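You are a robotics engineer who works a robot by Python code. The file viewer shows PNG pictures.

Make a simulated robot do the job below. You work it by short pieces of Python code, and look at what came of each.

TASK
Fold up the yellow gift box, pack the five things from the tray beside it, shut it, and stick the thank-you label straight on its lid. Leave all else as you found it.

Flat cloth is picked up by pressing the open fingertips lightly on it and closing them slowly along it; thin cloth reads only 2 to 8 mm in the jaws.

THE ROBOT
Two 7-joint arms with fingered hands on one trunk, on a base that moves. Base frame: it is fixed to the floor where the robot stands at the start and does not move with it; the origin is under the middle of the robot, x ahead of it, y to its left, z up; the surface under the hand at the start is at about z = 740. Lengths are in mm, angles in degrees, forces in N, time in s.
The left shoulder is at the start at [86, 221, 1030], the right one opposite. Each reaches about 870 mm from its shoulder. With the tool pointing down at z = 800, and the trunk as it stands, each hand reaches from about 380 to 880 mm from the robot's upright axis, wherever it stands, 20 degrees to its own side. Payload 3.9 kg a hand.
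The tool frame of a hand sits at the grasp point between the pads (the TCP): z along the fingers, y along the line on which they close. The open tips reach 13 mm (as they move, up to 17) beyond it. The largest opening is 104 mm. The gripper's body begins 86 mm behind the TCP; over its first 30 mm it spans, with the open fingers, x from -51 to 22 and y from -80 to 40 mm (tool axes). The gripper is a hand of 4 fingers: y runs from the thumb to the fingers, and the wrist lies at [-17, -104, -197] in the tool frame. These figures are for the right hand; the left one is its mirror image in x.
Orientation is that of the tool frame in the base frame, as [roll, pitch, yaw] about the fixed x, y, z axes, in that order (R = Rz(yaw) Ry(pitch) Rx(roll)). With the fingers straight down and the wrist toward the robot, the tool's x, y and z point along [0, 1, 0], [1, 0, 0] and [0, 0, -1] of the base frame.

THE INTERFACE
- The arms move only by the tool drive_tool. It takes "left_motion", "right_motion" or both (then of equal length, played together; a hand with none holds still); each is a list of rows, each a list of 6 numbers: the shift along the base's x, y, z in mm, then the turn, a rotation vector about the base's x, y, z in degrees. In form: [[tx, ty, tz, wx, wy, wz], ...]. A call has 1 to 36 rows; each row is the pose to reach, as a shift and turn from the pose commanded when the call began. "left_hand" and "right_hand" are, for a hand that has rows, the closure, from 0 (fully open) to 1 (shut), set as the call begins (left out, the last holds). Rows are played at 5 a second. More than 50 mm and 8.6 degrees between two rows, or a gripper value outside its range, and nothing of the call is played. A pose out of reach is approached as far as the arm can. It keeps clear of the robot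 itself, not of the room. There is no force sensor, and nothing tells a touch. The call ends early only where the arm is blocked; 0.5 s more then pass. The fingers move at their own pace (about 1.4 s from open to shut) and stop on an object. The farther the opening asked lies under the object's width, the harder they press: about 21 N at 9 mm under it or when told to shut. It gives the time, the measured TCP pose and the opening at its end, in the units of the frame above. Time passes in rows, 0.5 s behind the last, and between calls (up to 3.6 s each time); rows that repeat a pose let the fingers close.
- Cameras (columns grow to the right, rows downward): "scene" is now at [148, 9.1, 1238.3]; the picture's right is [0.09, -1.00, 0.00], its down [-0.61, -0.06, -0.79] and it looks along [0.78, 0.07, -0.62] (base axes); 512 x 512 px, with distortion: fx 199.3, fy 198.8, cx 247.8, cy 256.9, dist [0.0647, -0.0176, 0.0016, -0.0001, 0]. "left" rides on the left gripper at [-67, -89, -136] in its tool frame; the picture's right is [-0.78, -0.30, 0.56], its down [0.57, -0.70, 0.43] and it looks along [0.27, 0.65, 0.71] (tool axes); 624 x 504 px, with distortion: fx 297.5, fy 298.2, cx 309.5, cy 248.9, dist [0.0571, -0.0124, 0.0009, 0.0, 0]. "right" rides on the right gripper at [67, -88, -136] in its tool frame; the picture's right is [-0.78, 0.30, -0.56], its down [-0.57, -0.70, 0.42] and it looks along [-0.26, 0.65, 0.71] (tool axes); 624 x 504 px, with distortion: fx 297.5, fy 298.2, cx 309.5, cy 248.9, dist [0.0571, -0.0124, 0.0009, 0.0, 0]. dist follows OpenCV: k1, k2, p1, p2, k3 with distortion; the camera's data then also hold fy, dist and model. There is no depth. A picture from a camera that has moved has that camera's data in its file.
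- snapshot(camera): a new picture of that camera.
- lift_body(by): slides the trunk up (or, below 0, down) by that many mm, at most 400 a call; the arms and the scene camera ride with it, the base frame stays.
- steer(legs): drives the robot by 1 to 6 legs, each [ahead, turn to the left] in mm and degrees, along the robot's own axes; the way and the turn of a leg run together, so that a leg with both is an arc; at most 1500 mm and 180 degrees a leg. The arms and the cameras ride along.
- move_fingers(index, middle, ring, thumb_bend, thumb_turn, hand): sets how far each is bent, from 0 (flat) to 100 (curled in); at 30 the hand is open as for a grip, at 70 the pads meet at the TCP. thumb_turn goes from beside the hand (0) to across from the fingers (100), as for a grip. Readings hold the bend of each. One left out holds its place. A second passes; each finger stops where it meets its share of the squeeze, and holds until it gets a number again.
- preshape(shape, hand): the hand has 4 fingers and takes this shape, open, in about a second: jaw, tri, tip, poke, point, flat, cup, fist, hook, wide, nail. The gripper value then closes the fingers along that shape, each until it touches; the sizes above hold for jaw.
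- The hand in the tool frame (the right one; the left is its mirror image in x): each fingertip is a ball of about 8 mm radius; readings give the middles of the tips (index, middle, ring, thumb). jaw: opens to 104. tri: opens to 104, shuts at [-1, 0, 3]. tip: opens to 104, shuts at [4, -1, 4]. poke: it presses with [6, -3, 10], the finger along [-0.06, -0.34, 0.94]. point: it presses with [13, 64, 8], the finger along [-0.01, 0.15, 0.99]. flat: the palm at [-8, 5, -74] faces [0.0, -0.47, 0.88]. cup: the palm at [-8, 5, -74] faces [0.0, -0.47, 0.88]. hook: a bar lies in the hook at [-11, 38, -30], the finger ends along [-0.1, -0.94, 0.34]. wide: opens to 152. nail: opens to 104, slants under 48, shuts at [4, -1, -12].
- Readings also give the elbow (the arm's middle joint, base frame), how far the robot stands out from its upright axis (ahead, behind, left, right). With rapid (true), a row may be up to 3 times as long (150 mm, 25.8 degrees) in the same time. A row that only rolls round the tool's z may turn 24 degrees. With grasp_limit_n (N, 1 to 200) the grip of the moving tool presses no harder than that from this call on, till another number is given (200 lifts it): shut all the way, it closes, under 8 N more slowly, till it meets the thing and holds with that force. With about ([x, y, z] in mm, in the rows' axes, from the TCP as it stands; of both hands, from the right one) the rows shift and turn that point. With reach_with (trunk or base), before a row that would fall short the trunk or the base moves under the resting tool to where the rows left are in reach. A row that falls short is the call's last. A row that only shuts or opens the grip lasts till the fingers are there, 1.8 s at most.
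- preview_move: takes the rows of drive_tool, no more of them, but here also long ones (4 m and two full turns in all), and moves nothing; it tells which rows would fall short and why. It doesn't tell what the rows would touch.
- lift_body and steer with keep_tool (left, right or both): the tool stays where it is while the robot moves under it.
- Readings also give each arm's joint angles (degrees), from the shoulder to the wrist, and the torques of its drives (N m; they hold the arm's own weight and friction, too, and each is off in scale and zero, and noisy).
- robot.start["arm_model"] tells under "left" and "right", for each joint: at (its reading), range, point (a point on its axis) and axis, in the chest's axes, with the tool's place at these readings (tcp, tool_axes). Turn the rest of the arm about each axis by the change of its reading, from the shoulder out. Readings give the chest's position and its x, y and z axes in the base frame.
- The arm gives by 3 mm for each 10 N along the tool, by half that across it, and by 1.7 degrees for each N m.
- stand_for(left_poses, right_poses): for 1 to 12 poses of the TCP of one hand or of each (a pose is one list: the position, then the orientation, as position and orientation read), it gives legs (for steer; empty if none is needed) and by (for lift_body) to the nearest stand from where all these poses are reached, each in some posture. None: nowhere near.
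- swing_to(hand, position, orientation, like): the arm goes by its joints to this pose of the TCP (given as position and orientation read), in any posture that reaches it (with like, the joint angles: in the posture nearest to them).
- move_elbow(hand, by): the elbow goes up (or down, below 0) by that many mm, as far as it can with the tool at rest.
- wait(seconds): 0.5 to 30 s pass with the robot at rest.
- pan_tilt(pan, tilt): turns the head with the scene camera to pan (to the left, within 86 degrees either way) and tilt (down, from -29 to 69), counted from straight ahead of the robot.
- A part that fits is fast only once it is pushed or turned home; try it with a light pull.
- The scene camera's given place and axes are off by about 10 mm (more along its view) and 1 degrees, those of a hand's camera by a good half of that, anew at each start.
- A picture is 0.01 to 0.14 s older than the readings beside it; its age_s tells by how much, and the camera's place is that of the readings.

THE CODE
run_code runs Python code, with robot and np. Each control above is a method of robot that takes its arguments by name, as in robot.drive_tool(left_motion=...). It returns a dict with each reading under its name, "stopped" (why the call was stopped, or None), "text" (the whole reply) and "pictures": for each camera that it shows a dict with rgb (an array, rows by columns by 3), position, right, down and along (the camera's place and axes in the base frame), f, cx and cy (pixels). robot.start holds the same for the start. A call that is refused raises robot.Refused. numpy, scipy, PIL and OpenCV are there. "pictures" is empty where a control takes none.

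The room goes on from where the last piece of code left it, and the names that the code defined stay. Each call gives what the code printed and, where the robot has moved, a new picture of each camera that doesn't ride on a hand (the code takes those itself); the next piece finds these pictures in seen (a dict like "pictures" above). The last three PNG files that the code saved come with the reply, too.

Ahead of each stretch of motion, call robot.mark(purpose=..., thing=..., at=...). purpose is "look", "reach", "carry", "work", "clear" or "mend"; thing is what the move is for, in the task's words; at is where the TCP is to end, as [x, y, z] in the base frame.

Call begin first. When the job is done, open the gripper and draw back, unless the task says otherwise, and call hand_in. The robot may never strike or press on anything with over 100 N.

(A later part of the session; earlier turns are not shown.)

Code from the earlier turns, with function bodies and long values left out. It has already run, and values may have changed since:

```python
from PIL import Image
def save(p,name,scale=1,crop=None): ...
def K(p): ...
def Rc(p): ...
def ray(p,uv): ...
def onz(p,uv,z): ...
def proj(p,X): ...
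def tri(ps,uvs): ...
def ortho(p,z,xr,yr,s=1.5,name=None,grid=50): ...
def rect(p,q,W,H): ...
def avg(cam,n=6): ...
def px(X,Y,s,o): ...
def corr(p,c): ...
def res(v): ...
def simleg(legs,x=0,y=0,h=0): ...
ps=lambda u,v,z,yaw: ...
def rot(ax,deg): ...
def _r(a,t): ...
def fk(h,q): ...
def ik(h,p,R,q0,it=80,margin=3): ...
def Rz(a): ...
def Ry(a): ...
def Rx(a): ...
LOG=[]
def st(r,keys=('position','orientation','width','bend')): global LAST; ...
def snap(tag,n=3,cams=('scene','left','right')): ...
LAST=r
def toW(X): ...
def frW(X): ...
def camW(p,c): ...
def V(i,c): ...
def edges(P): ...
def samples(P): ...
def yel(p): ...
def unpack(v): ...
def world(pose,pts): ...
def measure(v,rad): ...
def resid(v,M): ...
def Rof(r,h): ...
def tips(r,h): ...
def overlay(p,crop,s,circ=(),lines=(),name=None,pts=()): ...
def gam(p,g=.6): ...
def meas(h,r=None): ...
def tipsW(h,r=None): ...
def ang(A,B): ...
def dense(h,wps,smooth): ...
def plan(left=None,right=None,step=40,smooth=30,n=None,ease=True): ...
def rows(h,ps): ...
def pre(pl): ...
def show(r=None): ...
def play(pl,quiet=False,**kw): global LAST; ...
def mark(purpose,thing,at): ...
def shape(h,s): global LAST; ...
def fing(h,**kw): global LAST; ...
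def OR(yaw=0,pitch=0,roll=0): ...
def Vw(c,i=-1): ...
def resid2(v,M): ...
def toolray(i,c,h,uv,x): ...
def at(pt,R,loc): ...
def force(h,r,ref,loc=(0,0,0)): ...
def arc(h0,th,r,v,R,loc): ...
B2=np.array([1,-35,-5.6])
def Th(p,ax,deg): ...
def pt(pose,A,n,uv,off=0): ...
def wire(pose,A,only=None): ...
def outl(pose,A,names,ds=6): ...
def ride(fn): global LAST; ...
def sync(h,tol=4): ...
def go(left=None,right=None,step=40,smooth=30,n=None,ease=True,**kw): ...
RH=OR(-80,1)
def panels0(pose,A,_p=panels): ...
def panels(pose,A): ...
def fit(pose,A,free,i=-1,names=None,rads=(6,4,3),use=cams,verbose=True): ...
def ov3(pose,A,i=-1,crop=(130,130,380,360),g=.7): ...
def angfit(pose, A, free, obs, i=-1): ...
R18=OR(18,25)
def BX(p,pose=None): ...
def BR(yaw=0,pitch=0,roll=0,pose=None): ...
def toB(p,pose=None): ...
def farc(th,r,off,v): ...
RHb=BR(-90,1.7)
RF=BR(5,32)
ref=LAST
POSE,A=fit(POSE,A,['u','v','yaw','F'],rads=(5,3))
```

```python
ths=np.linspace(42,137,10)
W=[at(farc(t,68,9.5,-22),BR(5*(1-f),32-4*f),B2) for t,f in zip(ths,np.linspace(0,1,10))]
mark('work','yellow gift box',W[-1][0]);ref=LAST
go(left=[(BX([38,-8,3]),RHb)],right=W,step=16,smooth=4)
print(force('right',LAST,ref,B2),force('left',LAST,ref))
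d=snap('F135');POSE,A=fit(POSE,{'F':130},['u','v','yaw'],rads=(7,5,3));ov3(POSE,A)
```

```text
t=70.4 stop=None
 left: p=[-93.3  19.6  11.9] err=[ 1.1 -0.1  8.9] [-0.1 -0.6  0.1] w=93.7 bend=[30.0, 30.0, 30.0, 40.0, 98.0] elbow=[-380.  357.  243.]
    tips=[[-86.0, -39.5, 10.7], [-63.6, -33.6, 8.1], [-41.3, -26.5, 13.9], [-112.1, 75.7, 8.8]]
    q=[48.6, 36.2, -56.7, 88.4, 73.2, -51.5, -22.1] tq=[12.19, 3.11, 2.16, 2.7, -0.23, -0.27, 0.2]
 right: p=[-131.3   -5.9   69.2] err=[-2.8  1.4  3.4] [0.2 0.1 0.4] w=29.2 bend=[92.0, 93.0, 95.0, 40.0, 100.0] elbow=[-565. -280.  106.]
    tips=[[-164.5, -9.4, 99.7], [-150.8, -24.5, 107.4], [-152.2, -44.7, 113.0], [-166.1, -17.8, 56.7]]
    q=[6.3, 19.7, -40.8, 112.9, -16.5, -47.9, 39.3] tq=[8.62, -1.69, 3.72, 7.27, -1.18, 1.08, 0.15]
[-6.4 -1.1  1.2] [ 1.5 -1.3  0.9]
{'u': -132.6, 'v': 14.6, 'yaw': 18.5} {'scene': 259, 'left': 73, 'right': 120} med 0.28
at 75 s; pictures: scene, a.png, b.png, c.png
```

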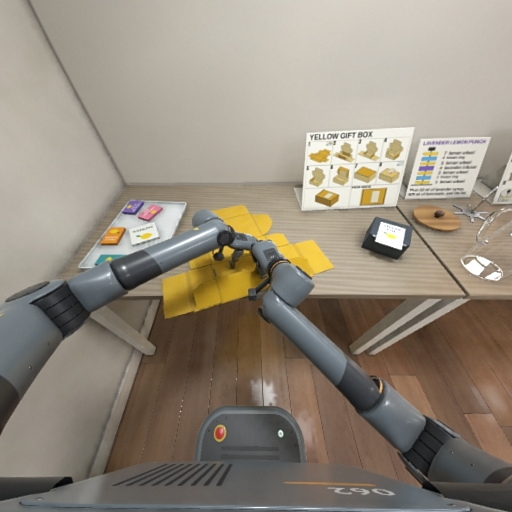

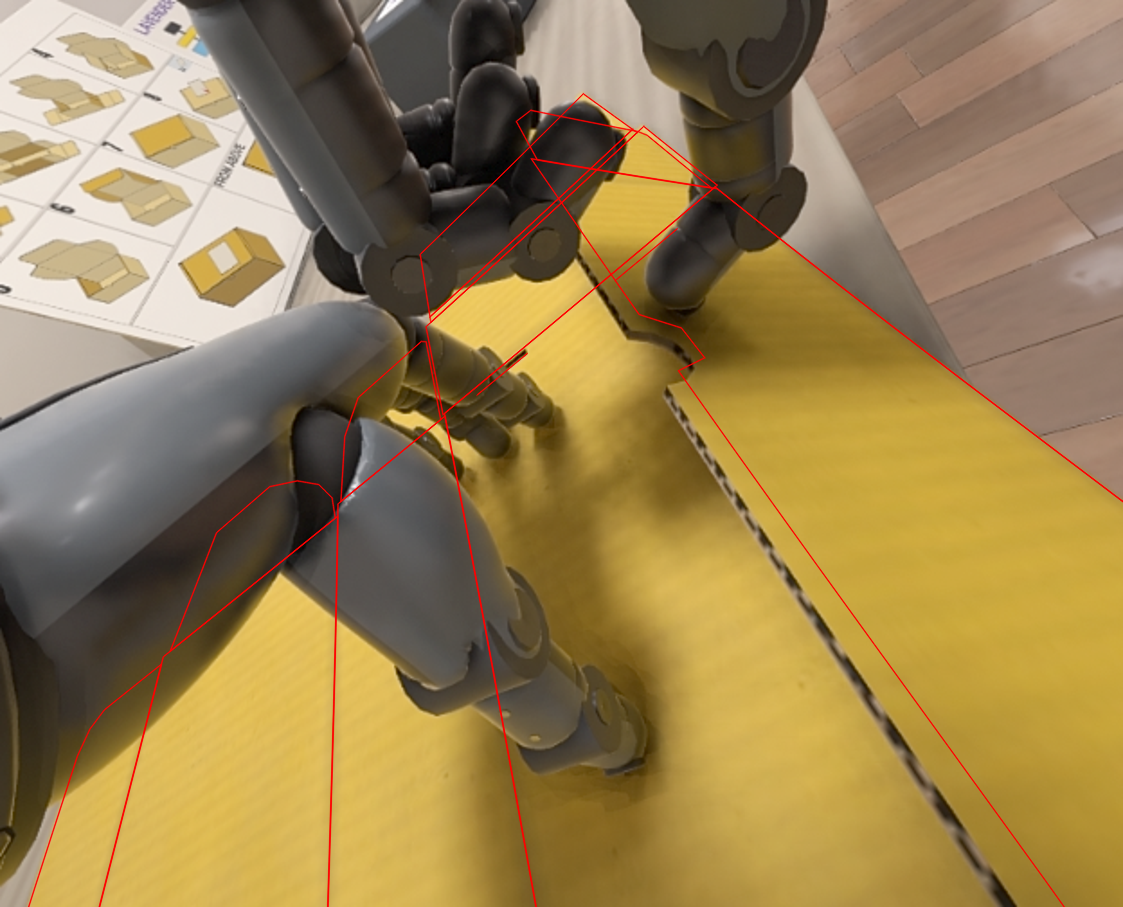

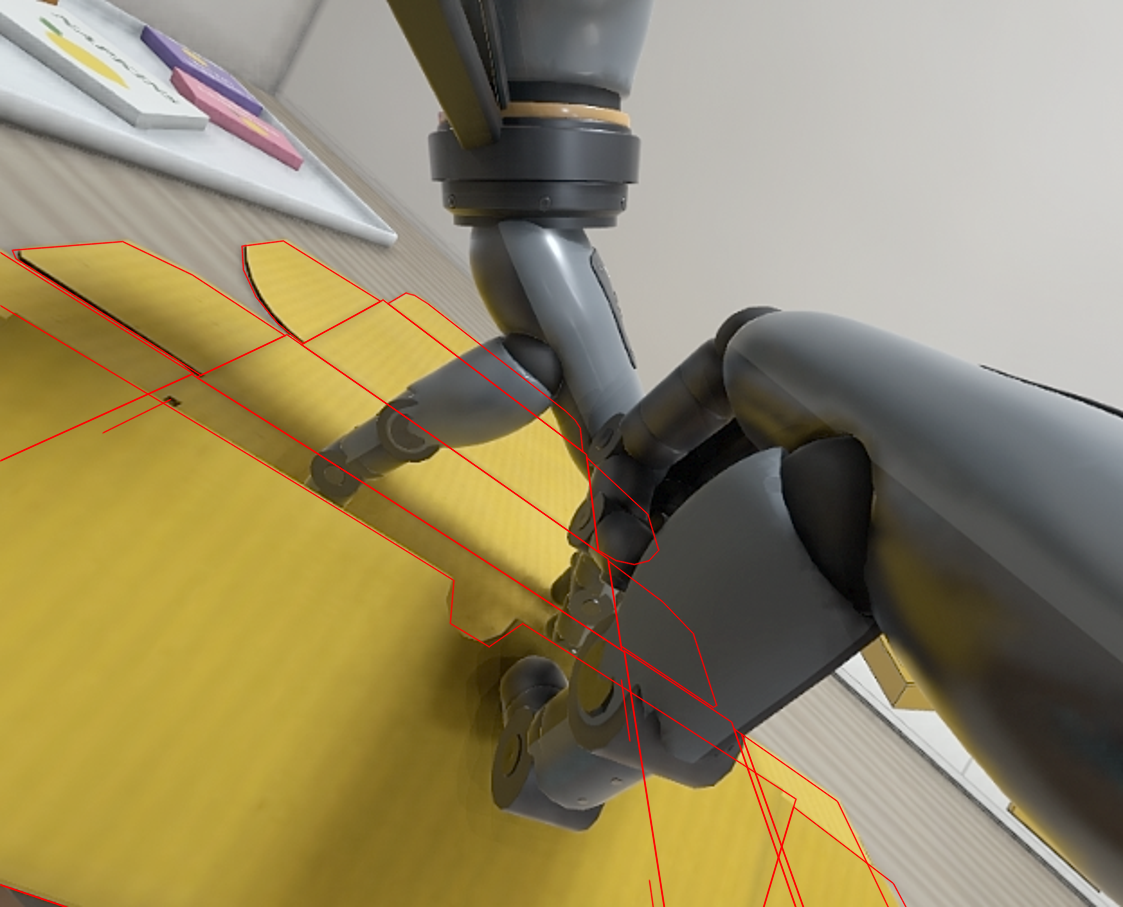

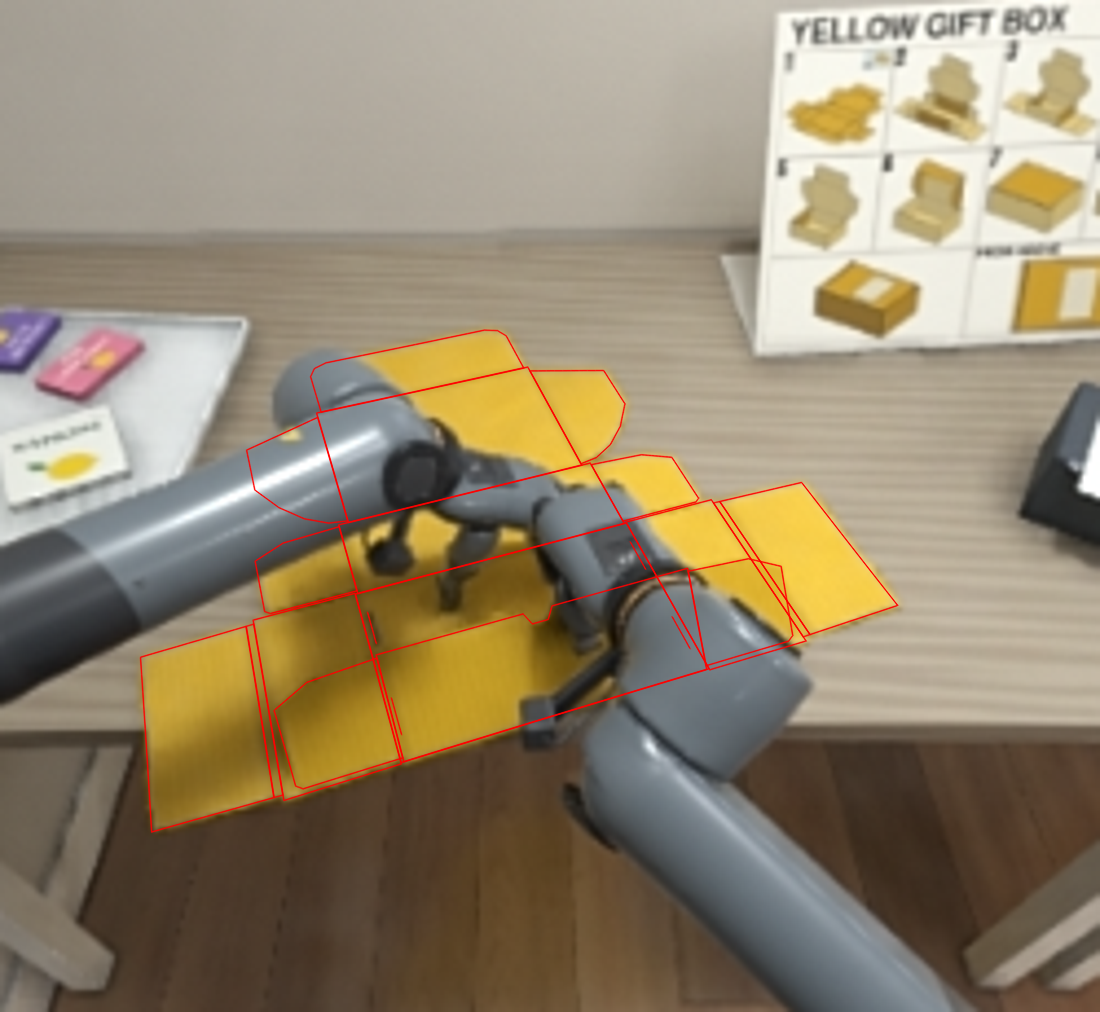

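```python
A=angfit(POSE,A,['F'],[('left','F',(-160,11),px(668,390,1.8,(0,0))),('left','F',(-160,-11),px(628,337,1.8,(0,0)))])
W=[at(farc(t,r,9.5,-22),BR(0,p),B2) for t,r,p in ((120,68,26),(100,68,23),(80,70,20),(62,78,15))]
mark('clear','yellow gift box',W[-1][0])
go(right=W,step=22,smooth=4)
d=snap('F135rel');A={'F':90};ov3(POSE,A)
```

```text
{'F': np.float64(134.1)} [ 0.4  1.5  2.  -0.8]
t=78.1 stop=None
 left: p=[-93.1  19.4  11.7] err=[ 1.3 -0.2  8.7] [ 0.1 -0.5 -0. ] w=93.7 bend=[30.0, 30.0, 30.0, 40.0, 98.0] elbow=[-379.  357.  240.]
    tips=[[-85.9, -39.6, 10.3], [-63.4, -33.1, 9.1], [-41.2, -26.7, 13.5], [-111.8, 75.7, 8.9]]
    q=[48.7, 36.2, -56.7, 88.4, 73.2, -51.7, -22.0] tq=[12.8, 3.02, 1.96, 2.39, -0.34, -0.26, 0.24]
 right: p=[-212.3  -36.8   70.3] err=[-2.4 -1.2  1.3] [0.1 0.1 0.3] w=28.5 bend=[92.0, 93.0, 95.0, 40.0, 100.0] elbow=[-593. -311.  115.]
    tips=[[-238.2, -37.9, 107.4], [-223.0, -52.4, 113.1], [-222.9, -72.1, 120.3], [-249.0, -48.8, 66.4]]
    q=[0.8, 25.7, -41.8, 129.4, -7.0, -66.6, 34.1] tq=[6.97, -1.04, 3.93, 7.1, -1.07, 0.69, 0.03]
at 83 s; pictures: scene, a.png, b.png, c.png
```

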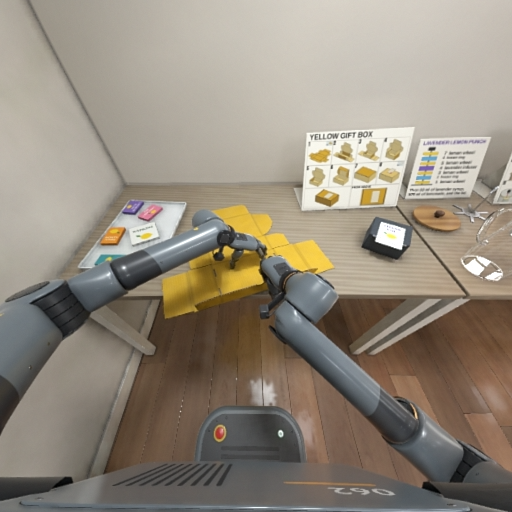

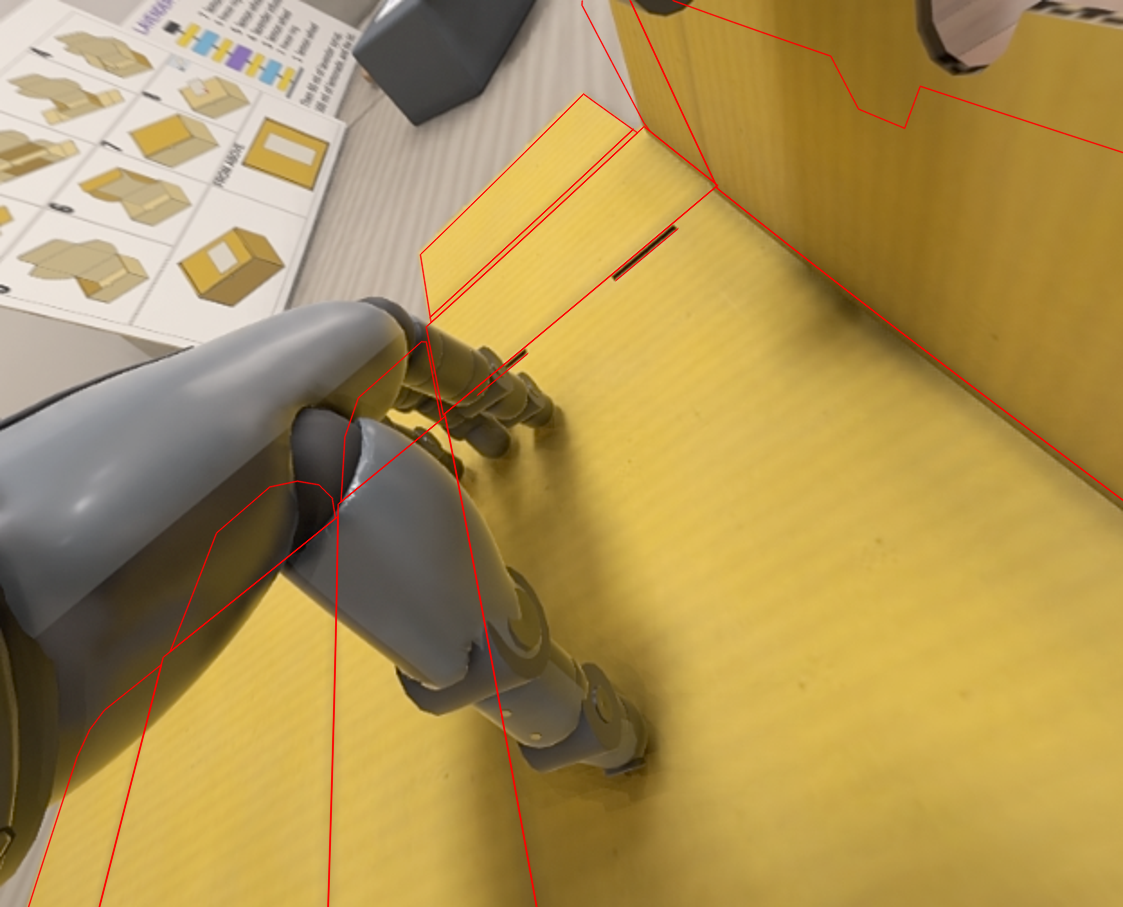

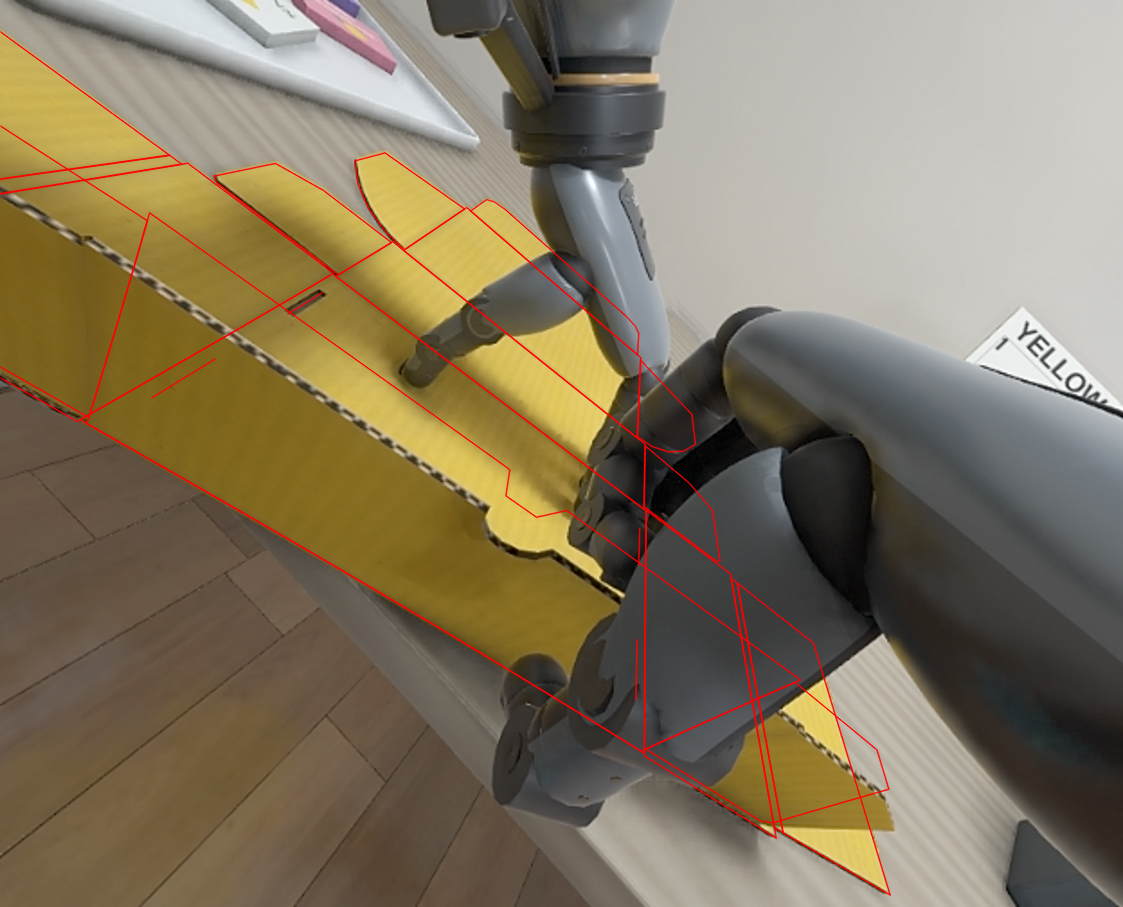

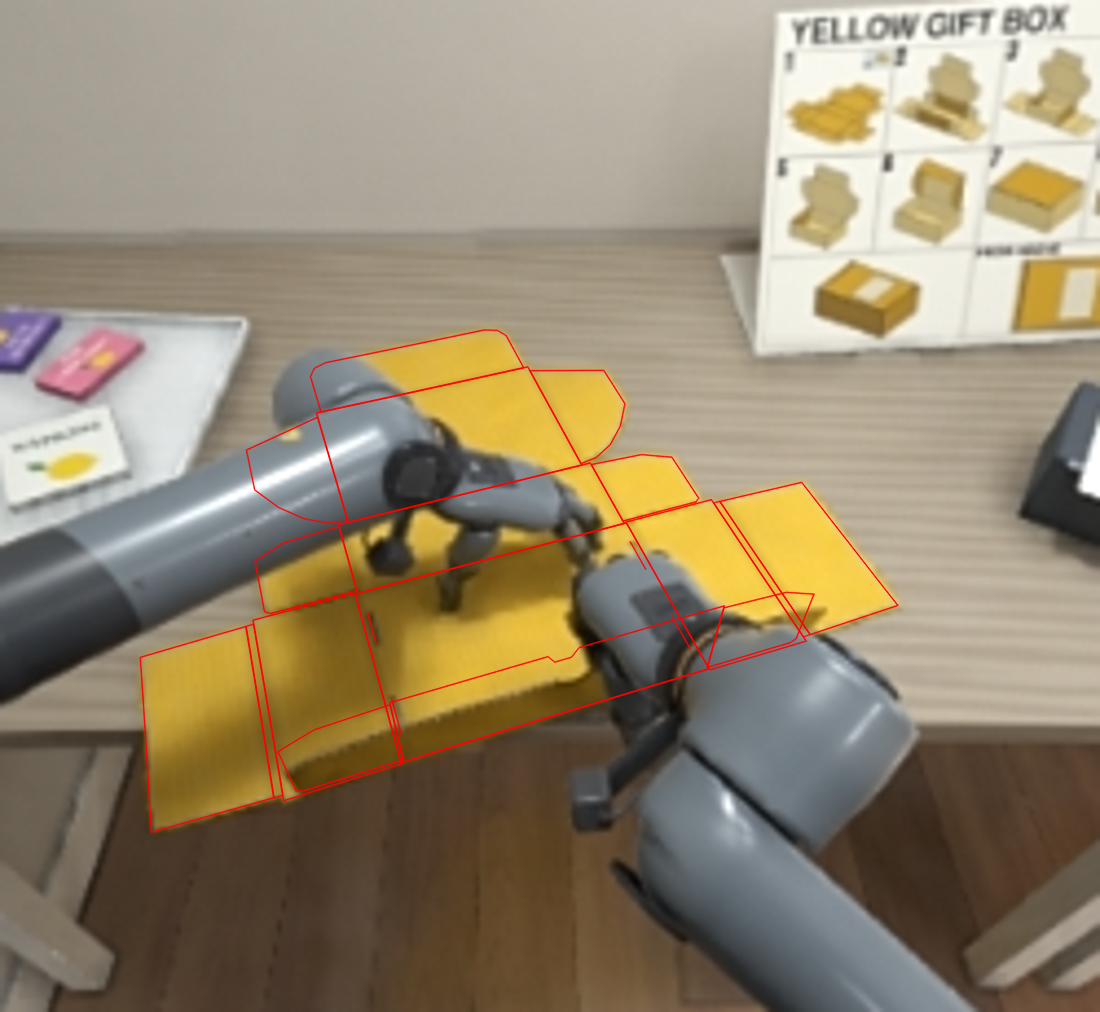

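```python
A=angfit(POSE,A,['F'],[('right','F',(-160,11),px(491,506,1.8,(0,0))),('right','F',(-160,-11),px(554,549,1.8,(0,0))),('right','F',(-160,118),px(90,236,1.8,(0,0))),('left','F',(-160,11),px(1024,12,1.8,(0,0)))])
p=avg('right',3);print(np.abs(p['rgb'].astype(float)-LOG[-1]['right']['rgb']).mean())
a=overlay(gam(Vw('right')),(220,240,360,340),5);b=overlay(gam(camW(p,'right')),(220,240,360,340),5);Image.fromarray(np.concatenate([a,b],1)).save('a.png')
```

```text
{'F': np.float64(79.2)} [ 1.9 -0.9  1.3 -1.   1.9 -2.7  2.  -1.4]
2.0502974070682405
at 86 s; pictures: a.png
```

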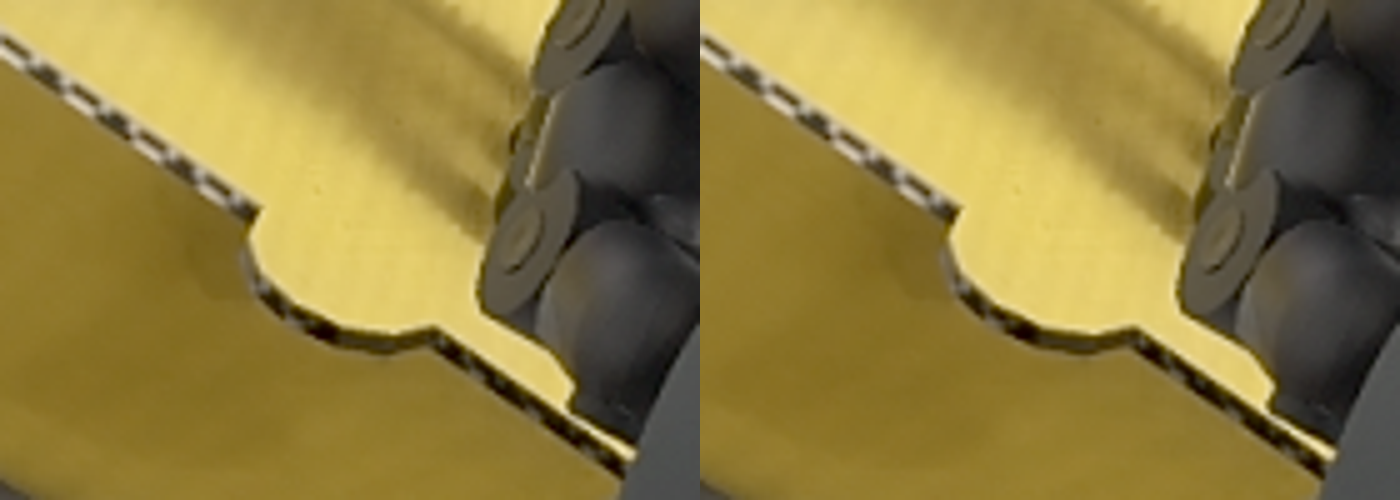

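```python
W=[at(farc(t,68,9.5,-22),BR(0,p),B2) for t,p in ((80,20),(100,26),(120,31),(135,35),(150,37))]
mark('work','yellow gift box',W[-1][0])
go(right=W,step=22,smooth=4)
d=snap('F148');A={'F':147};a=overlay(gam(Vw('left')),(200,100,500,400),3,lines=wire(POSE,A,['F']))
W=[at(farc(t,r,9.5,-22),BR(0,p),B2) for t,r,p in ((130,68,32),(105,68,24),(85,72,16),(68,84,10))]
mark('clear','yellow gift box',W[-1][0])
go(right=W,step=25,smooth=4)
d=snap('F148rel');A={'F':88};b=overlay(gam(Vw('right')),(100,150,400,450),3,lines=wire(POSE,A,['F']));Image.fromarray(np.concatenate([a,b],1)).save('a.png')
```

```text
t=88.7 stop=None
 left: p=[-93.   19.1  12.9] err=[ 1.5 -0.5  9.9] [ 0.3 -0.6 -0. ] w=93.7 bend=[30.0, 30.0, 30.0, 40.0, 99.0] elbow=[-380.  355.  241.]
    tips=[[-85.8, -40.0, 11.2], [-63.3, -33.4, 10.1], [-41.0, -27.0, 14.6], [-108.5, 74.6, 10.1]]
    q=[48.8, 36.0, -56.9, 88.0, 73.0, -51.6, -22.0] tq=[13.4, 2.03, 1.56, 3.7, 0.15, -0.93, 0.38]
 right: p=[-123.8   -6.9   67.7] err=[-4.2 -1.6  7.9] [-0.2  0.5  0.3] w=27.6 bend=[92.0, 93.0, 95.0, 40.0, 100.0] elbow=[-591. -269.   98.]
    tips=[[-161.0, -11.9, 93.0], [-148.4, -27.3, 101.9], [-150.4, -47.7, 106.4], [-156.4, -17.7, 50.4]]
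    q=[1.3, 16.8, -38.8, 108.3, -28.1, -33.6, 43.9] tq=[7.08, -0.75, 2.21, 3.59, -0.23, 0.25, -0.05]
t=96.2 stop=None
 left: p=[-91.9  19.8  12.3] err=[2.6 0.1 9.3] [-0.1 -0.7 -0.1] w=94.6 bend=[30.0, 30.0, 30.0, 37.0, 97.0] elbow=[-380.  355.  241.]
    tips=[[-84.8, -39.3, 11.0], [-63.4, -33.4, 10.2], [-40.0, -26.4, 14.4], [-110.4, 74.5, 10.1]]
    q=[48.8, 36.1, -56.7, 88.2, 73.3, -51.7, -22.2] tq=[12.05, 3.39, 1.45, 2.37, -0.17, -1.01, 0.3]
 right: p=[-207.2  -33.6   79.2] err=[-1.9  0.4  3.3] [ 0.  -0.1  0. ] w=28.4 bend=[92.0, 93.0, 95.0, 40.0, 100.0] elbow=[-568. -306.  112.]
    tips=[[-230.1, -33.6, 118.2], [-214.5, -48.0, 123.1], [-213.9, -67.5, 130.9], [-243.1, -45.2, 78.9]]
    q=[6.0, 24.5, -41.1, 128.6, -1.6, -74.7, 33.4] tq=[7.23, -0.95, 3.68, 6.68, -1.21, 0.71, 0.08]
at 101 s; pictures: scene, a.png
```

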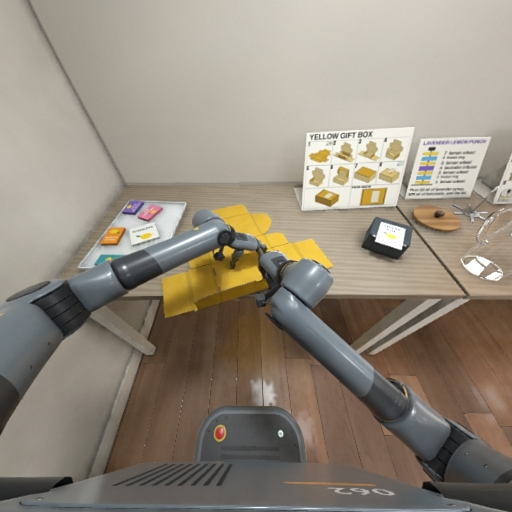

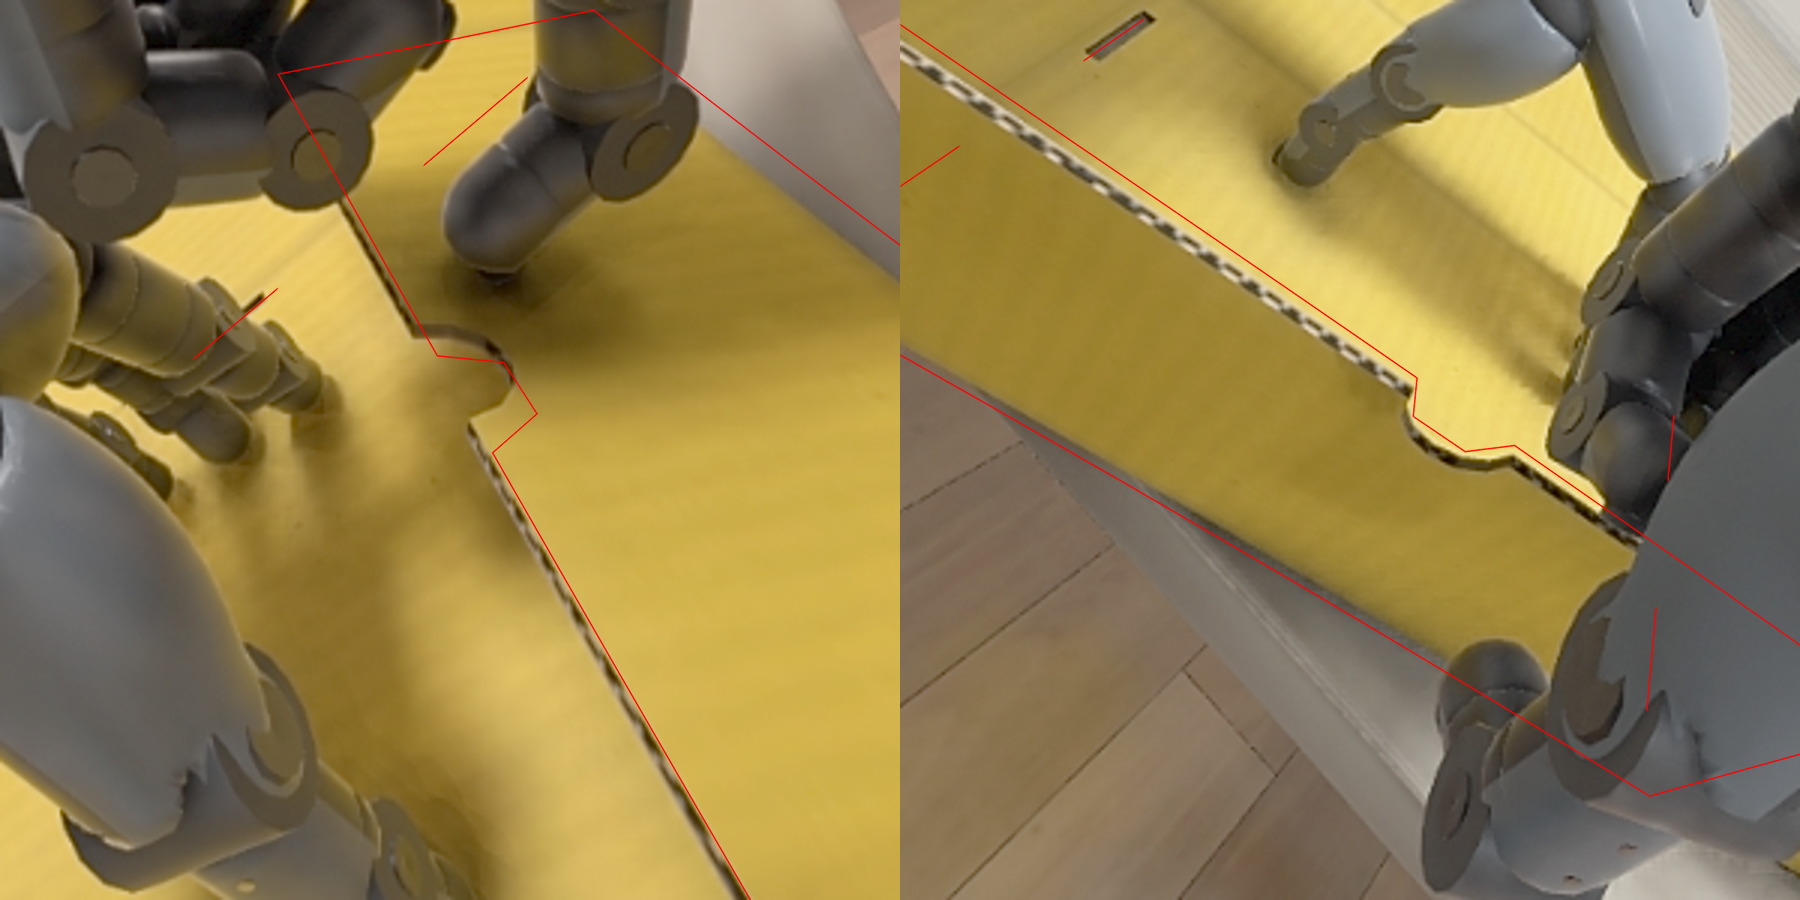

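```python
POSE,_=fit(POSE,{'F':85},['u','v','yaw'],rads=(6,4,3))
A=angfit(POSE,A,['F'],[('right','F',(-160,11),px(1413-900,388,3,(100,150))),('right','F',(-160,-11),px(1515-900,456,3,(100,150)))])
P2,_=fit(POSE,{'F':142},['u','v','yaw'],i=-2,rads=(6,4,3))
angfit(P2,{'F':140},['F'],[('left','F',(-160,11),px(469,428,3,(200,100))),('left','F',(-160,-11),px(413,335,3,(200,100)))],i=-2)
print(force('right',LOG[-2]['r'],LOG[-5]['r'],B2))
ov3(POSE,A)
```

```text
{'u': -129.2, 'v': 14.3, 'yaw': 19.0} {'scene': 265, 'left': 72, 'right': 186} med 0.26
{'F': np.float64(84.6)} [3.1 1.2 1.7 0.7]
{'u': -128.2, 'v': 15.4, 'yaw': 18.9} {'scene': 282, 'left': 57, 'right': 119} med 0.25
{'F': np.float64(141.7)} [ 0.1  0.6  0.5 -0.5]
[-14.3  -4.3  11.1]
at 101 s; pictures: a.png, b.png, c.png
```

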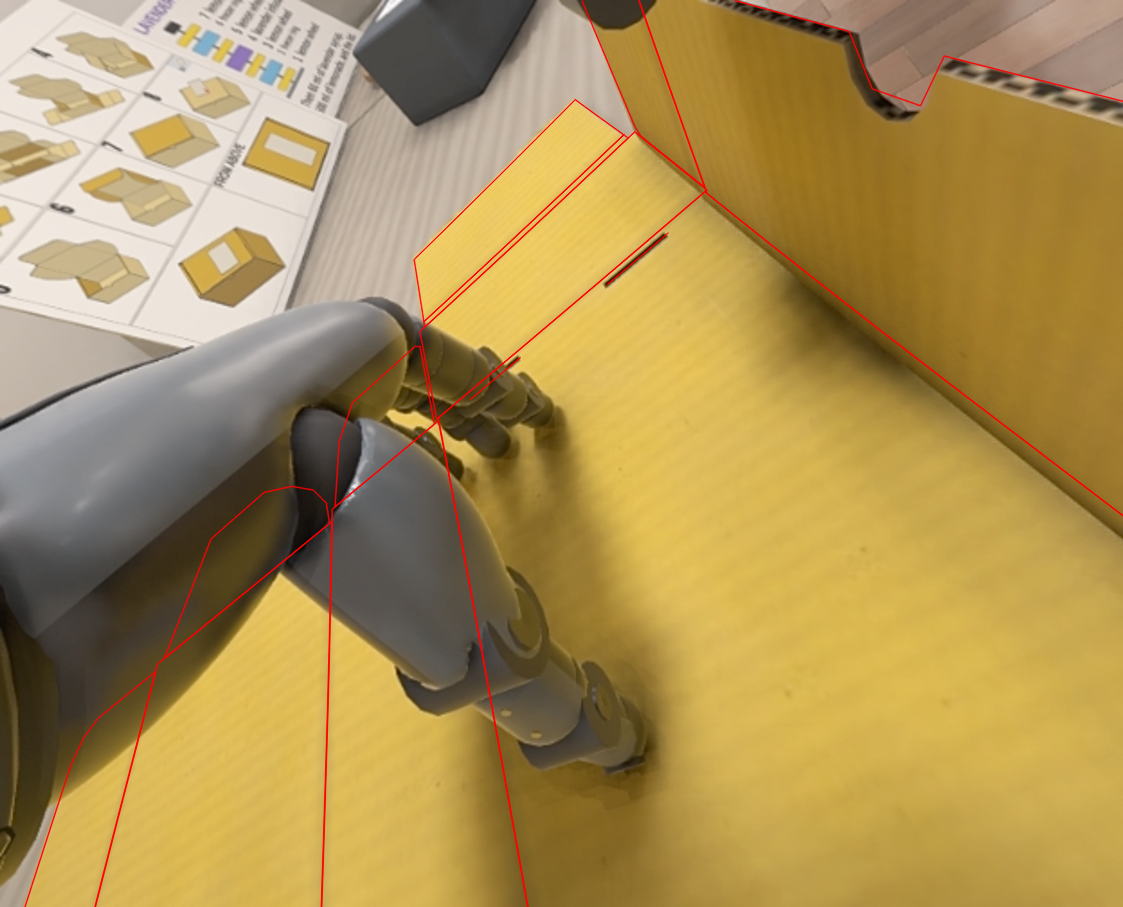

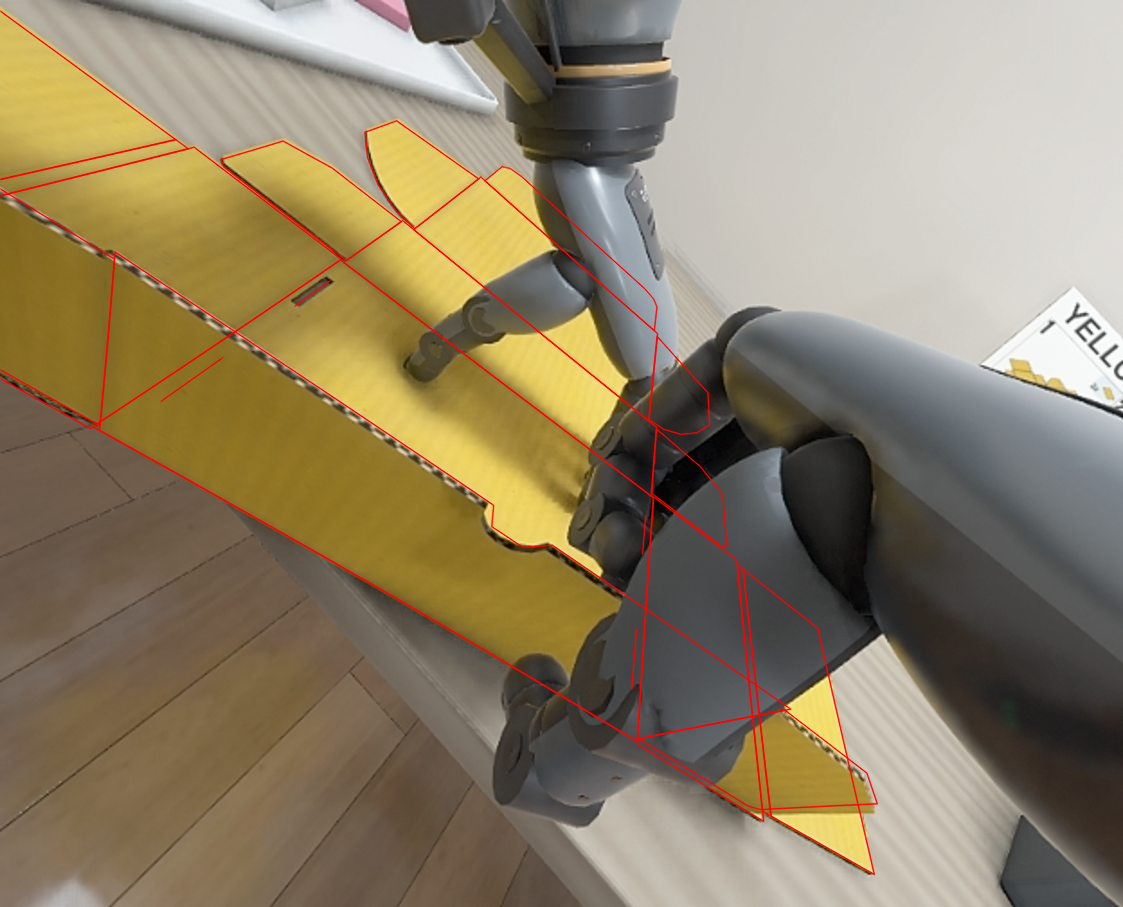

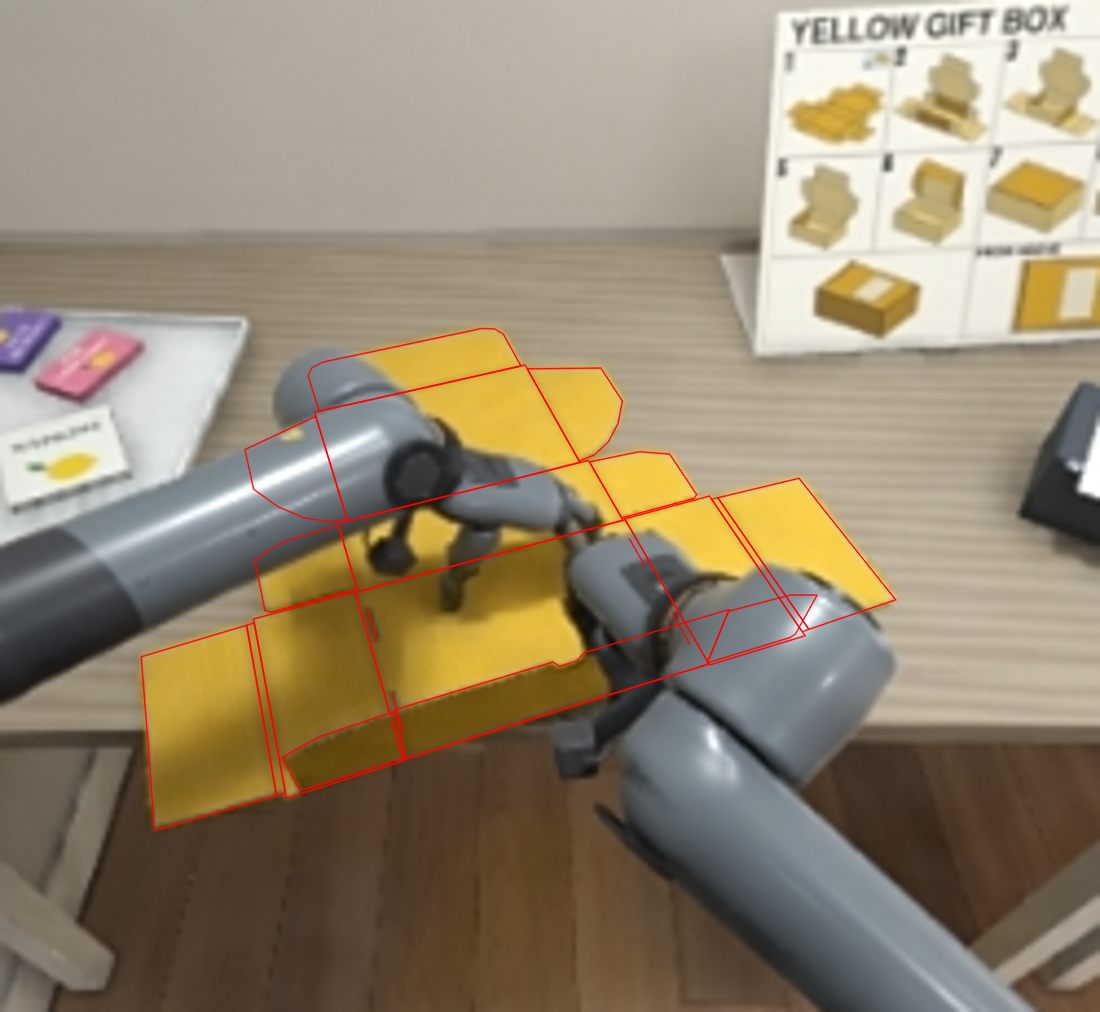

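```python
mark('reach','yellow gift box',BX([-86,50,108]))
go(left=[(BX([38,0,110]),RHb),([-110,290,130],OR(-78,8))],right=[(BX([-90,-18,108]),BR(0,8)),(BX([-88,20,110]),BR(0,6))],step=42,smooth=25,quiet=True)
shape('right','jaw');shape('left','flat');show();print(LAST['left_fingertips'])
d=snap('flat');save(gam(d['left'],.7),'a.png',1.8);save(gam(d['right'],.7),'b.png',1.8);save(d['scene'],'c.png',5,(100,150,350,350))
```

```text
t=107.4 stop=None
 left: p=[-110.8  290.2  130.3] err=[-0.8  0.2  0.3] [0.  0.  0.4] w=0.2 bend=[0.0, 2.0, 4.0, 32.0, 4.0] elbow=[-469.  489.  311.]
    tips=[[-106.9, 198.8, 164.5], [-78.9, 195.5, 161.9], [-55.1, 210.9, 161.3], [-147.5, 234.7, 183.1]]
    q=[35.7, 68.2, -28.7, 92.3, 112.6, -70.9, -58.5] tq=[19.04, 7.37, 9.82, 3.14, 0.05, 0.55, 0.36]
 right: p=[-220.     4.1  113.3] err=[-1.1 -0.5  3.3] [ 0.4 -0.2  0. ] w=102.3 bend=[33.0, 30.0, 30.0, 30.0, 98.0] elbow=[-525. -280.  119.]
    tips=[[-172.9, 33.2, 114.8], [-159.9, 13.2, 115.9], [-153.0, -10.0, 119.7], [-275.7, -15.5, 105.2]]
    q=[14.0, 19.6, -44.9, 129.1, -0.2, -87.3, 36.3] tq=[8.17, -1.61, 4.19, 6.64, -1.06, 0.73, 0.08]
[[-15.8, 94.0, -21.3], [10.8, 102.8, -17.4], [37.3, 92.9, -18.2], [-47.7, 53.2, -45.8]]
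at 107 s; pictures: scene, a.png, b.png, c.png
```

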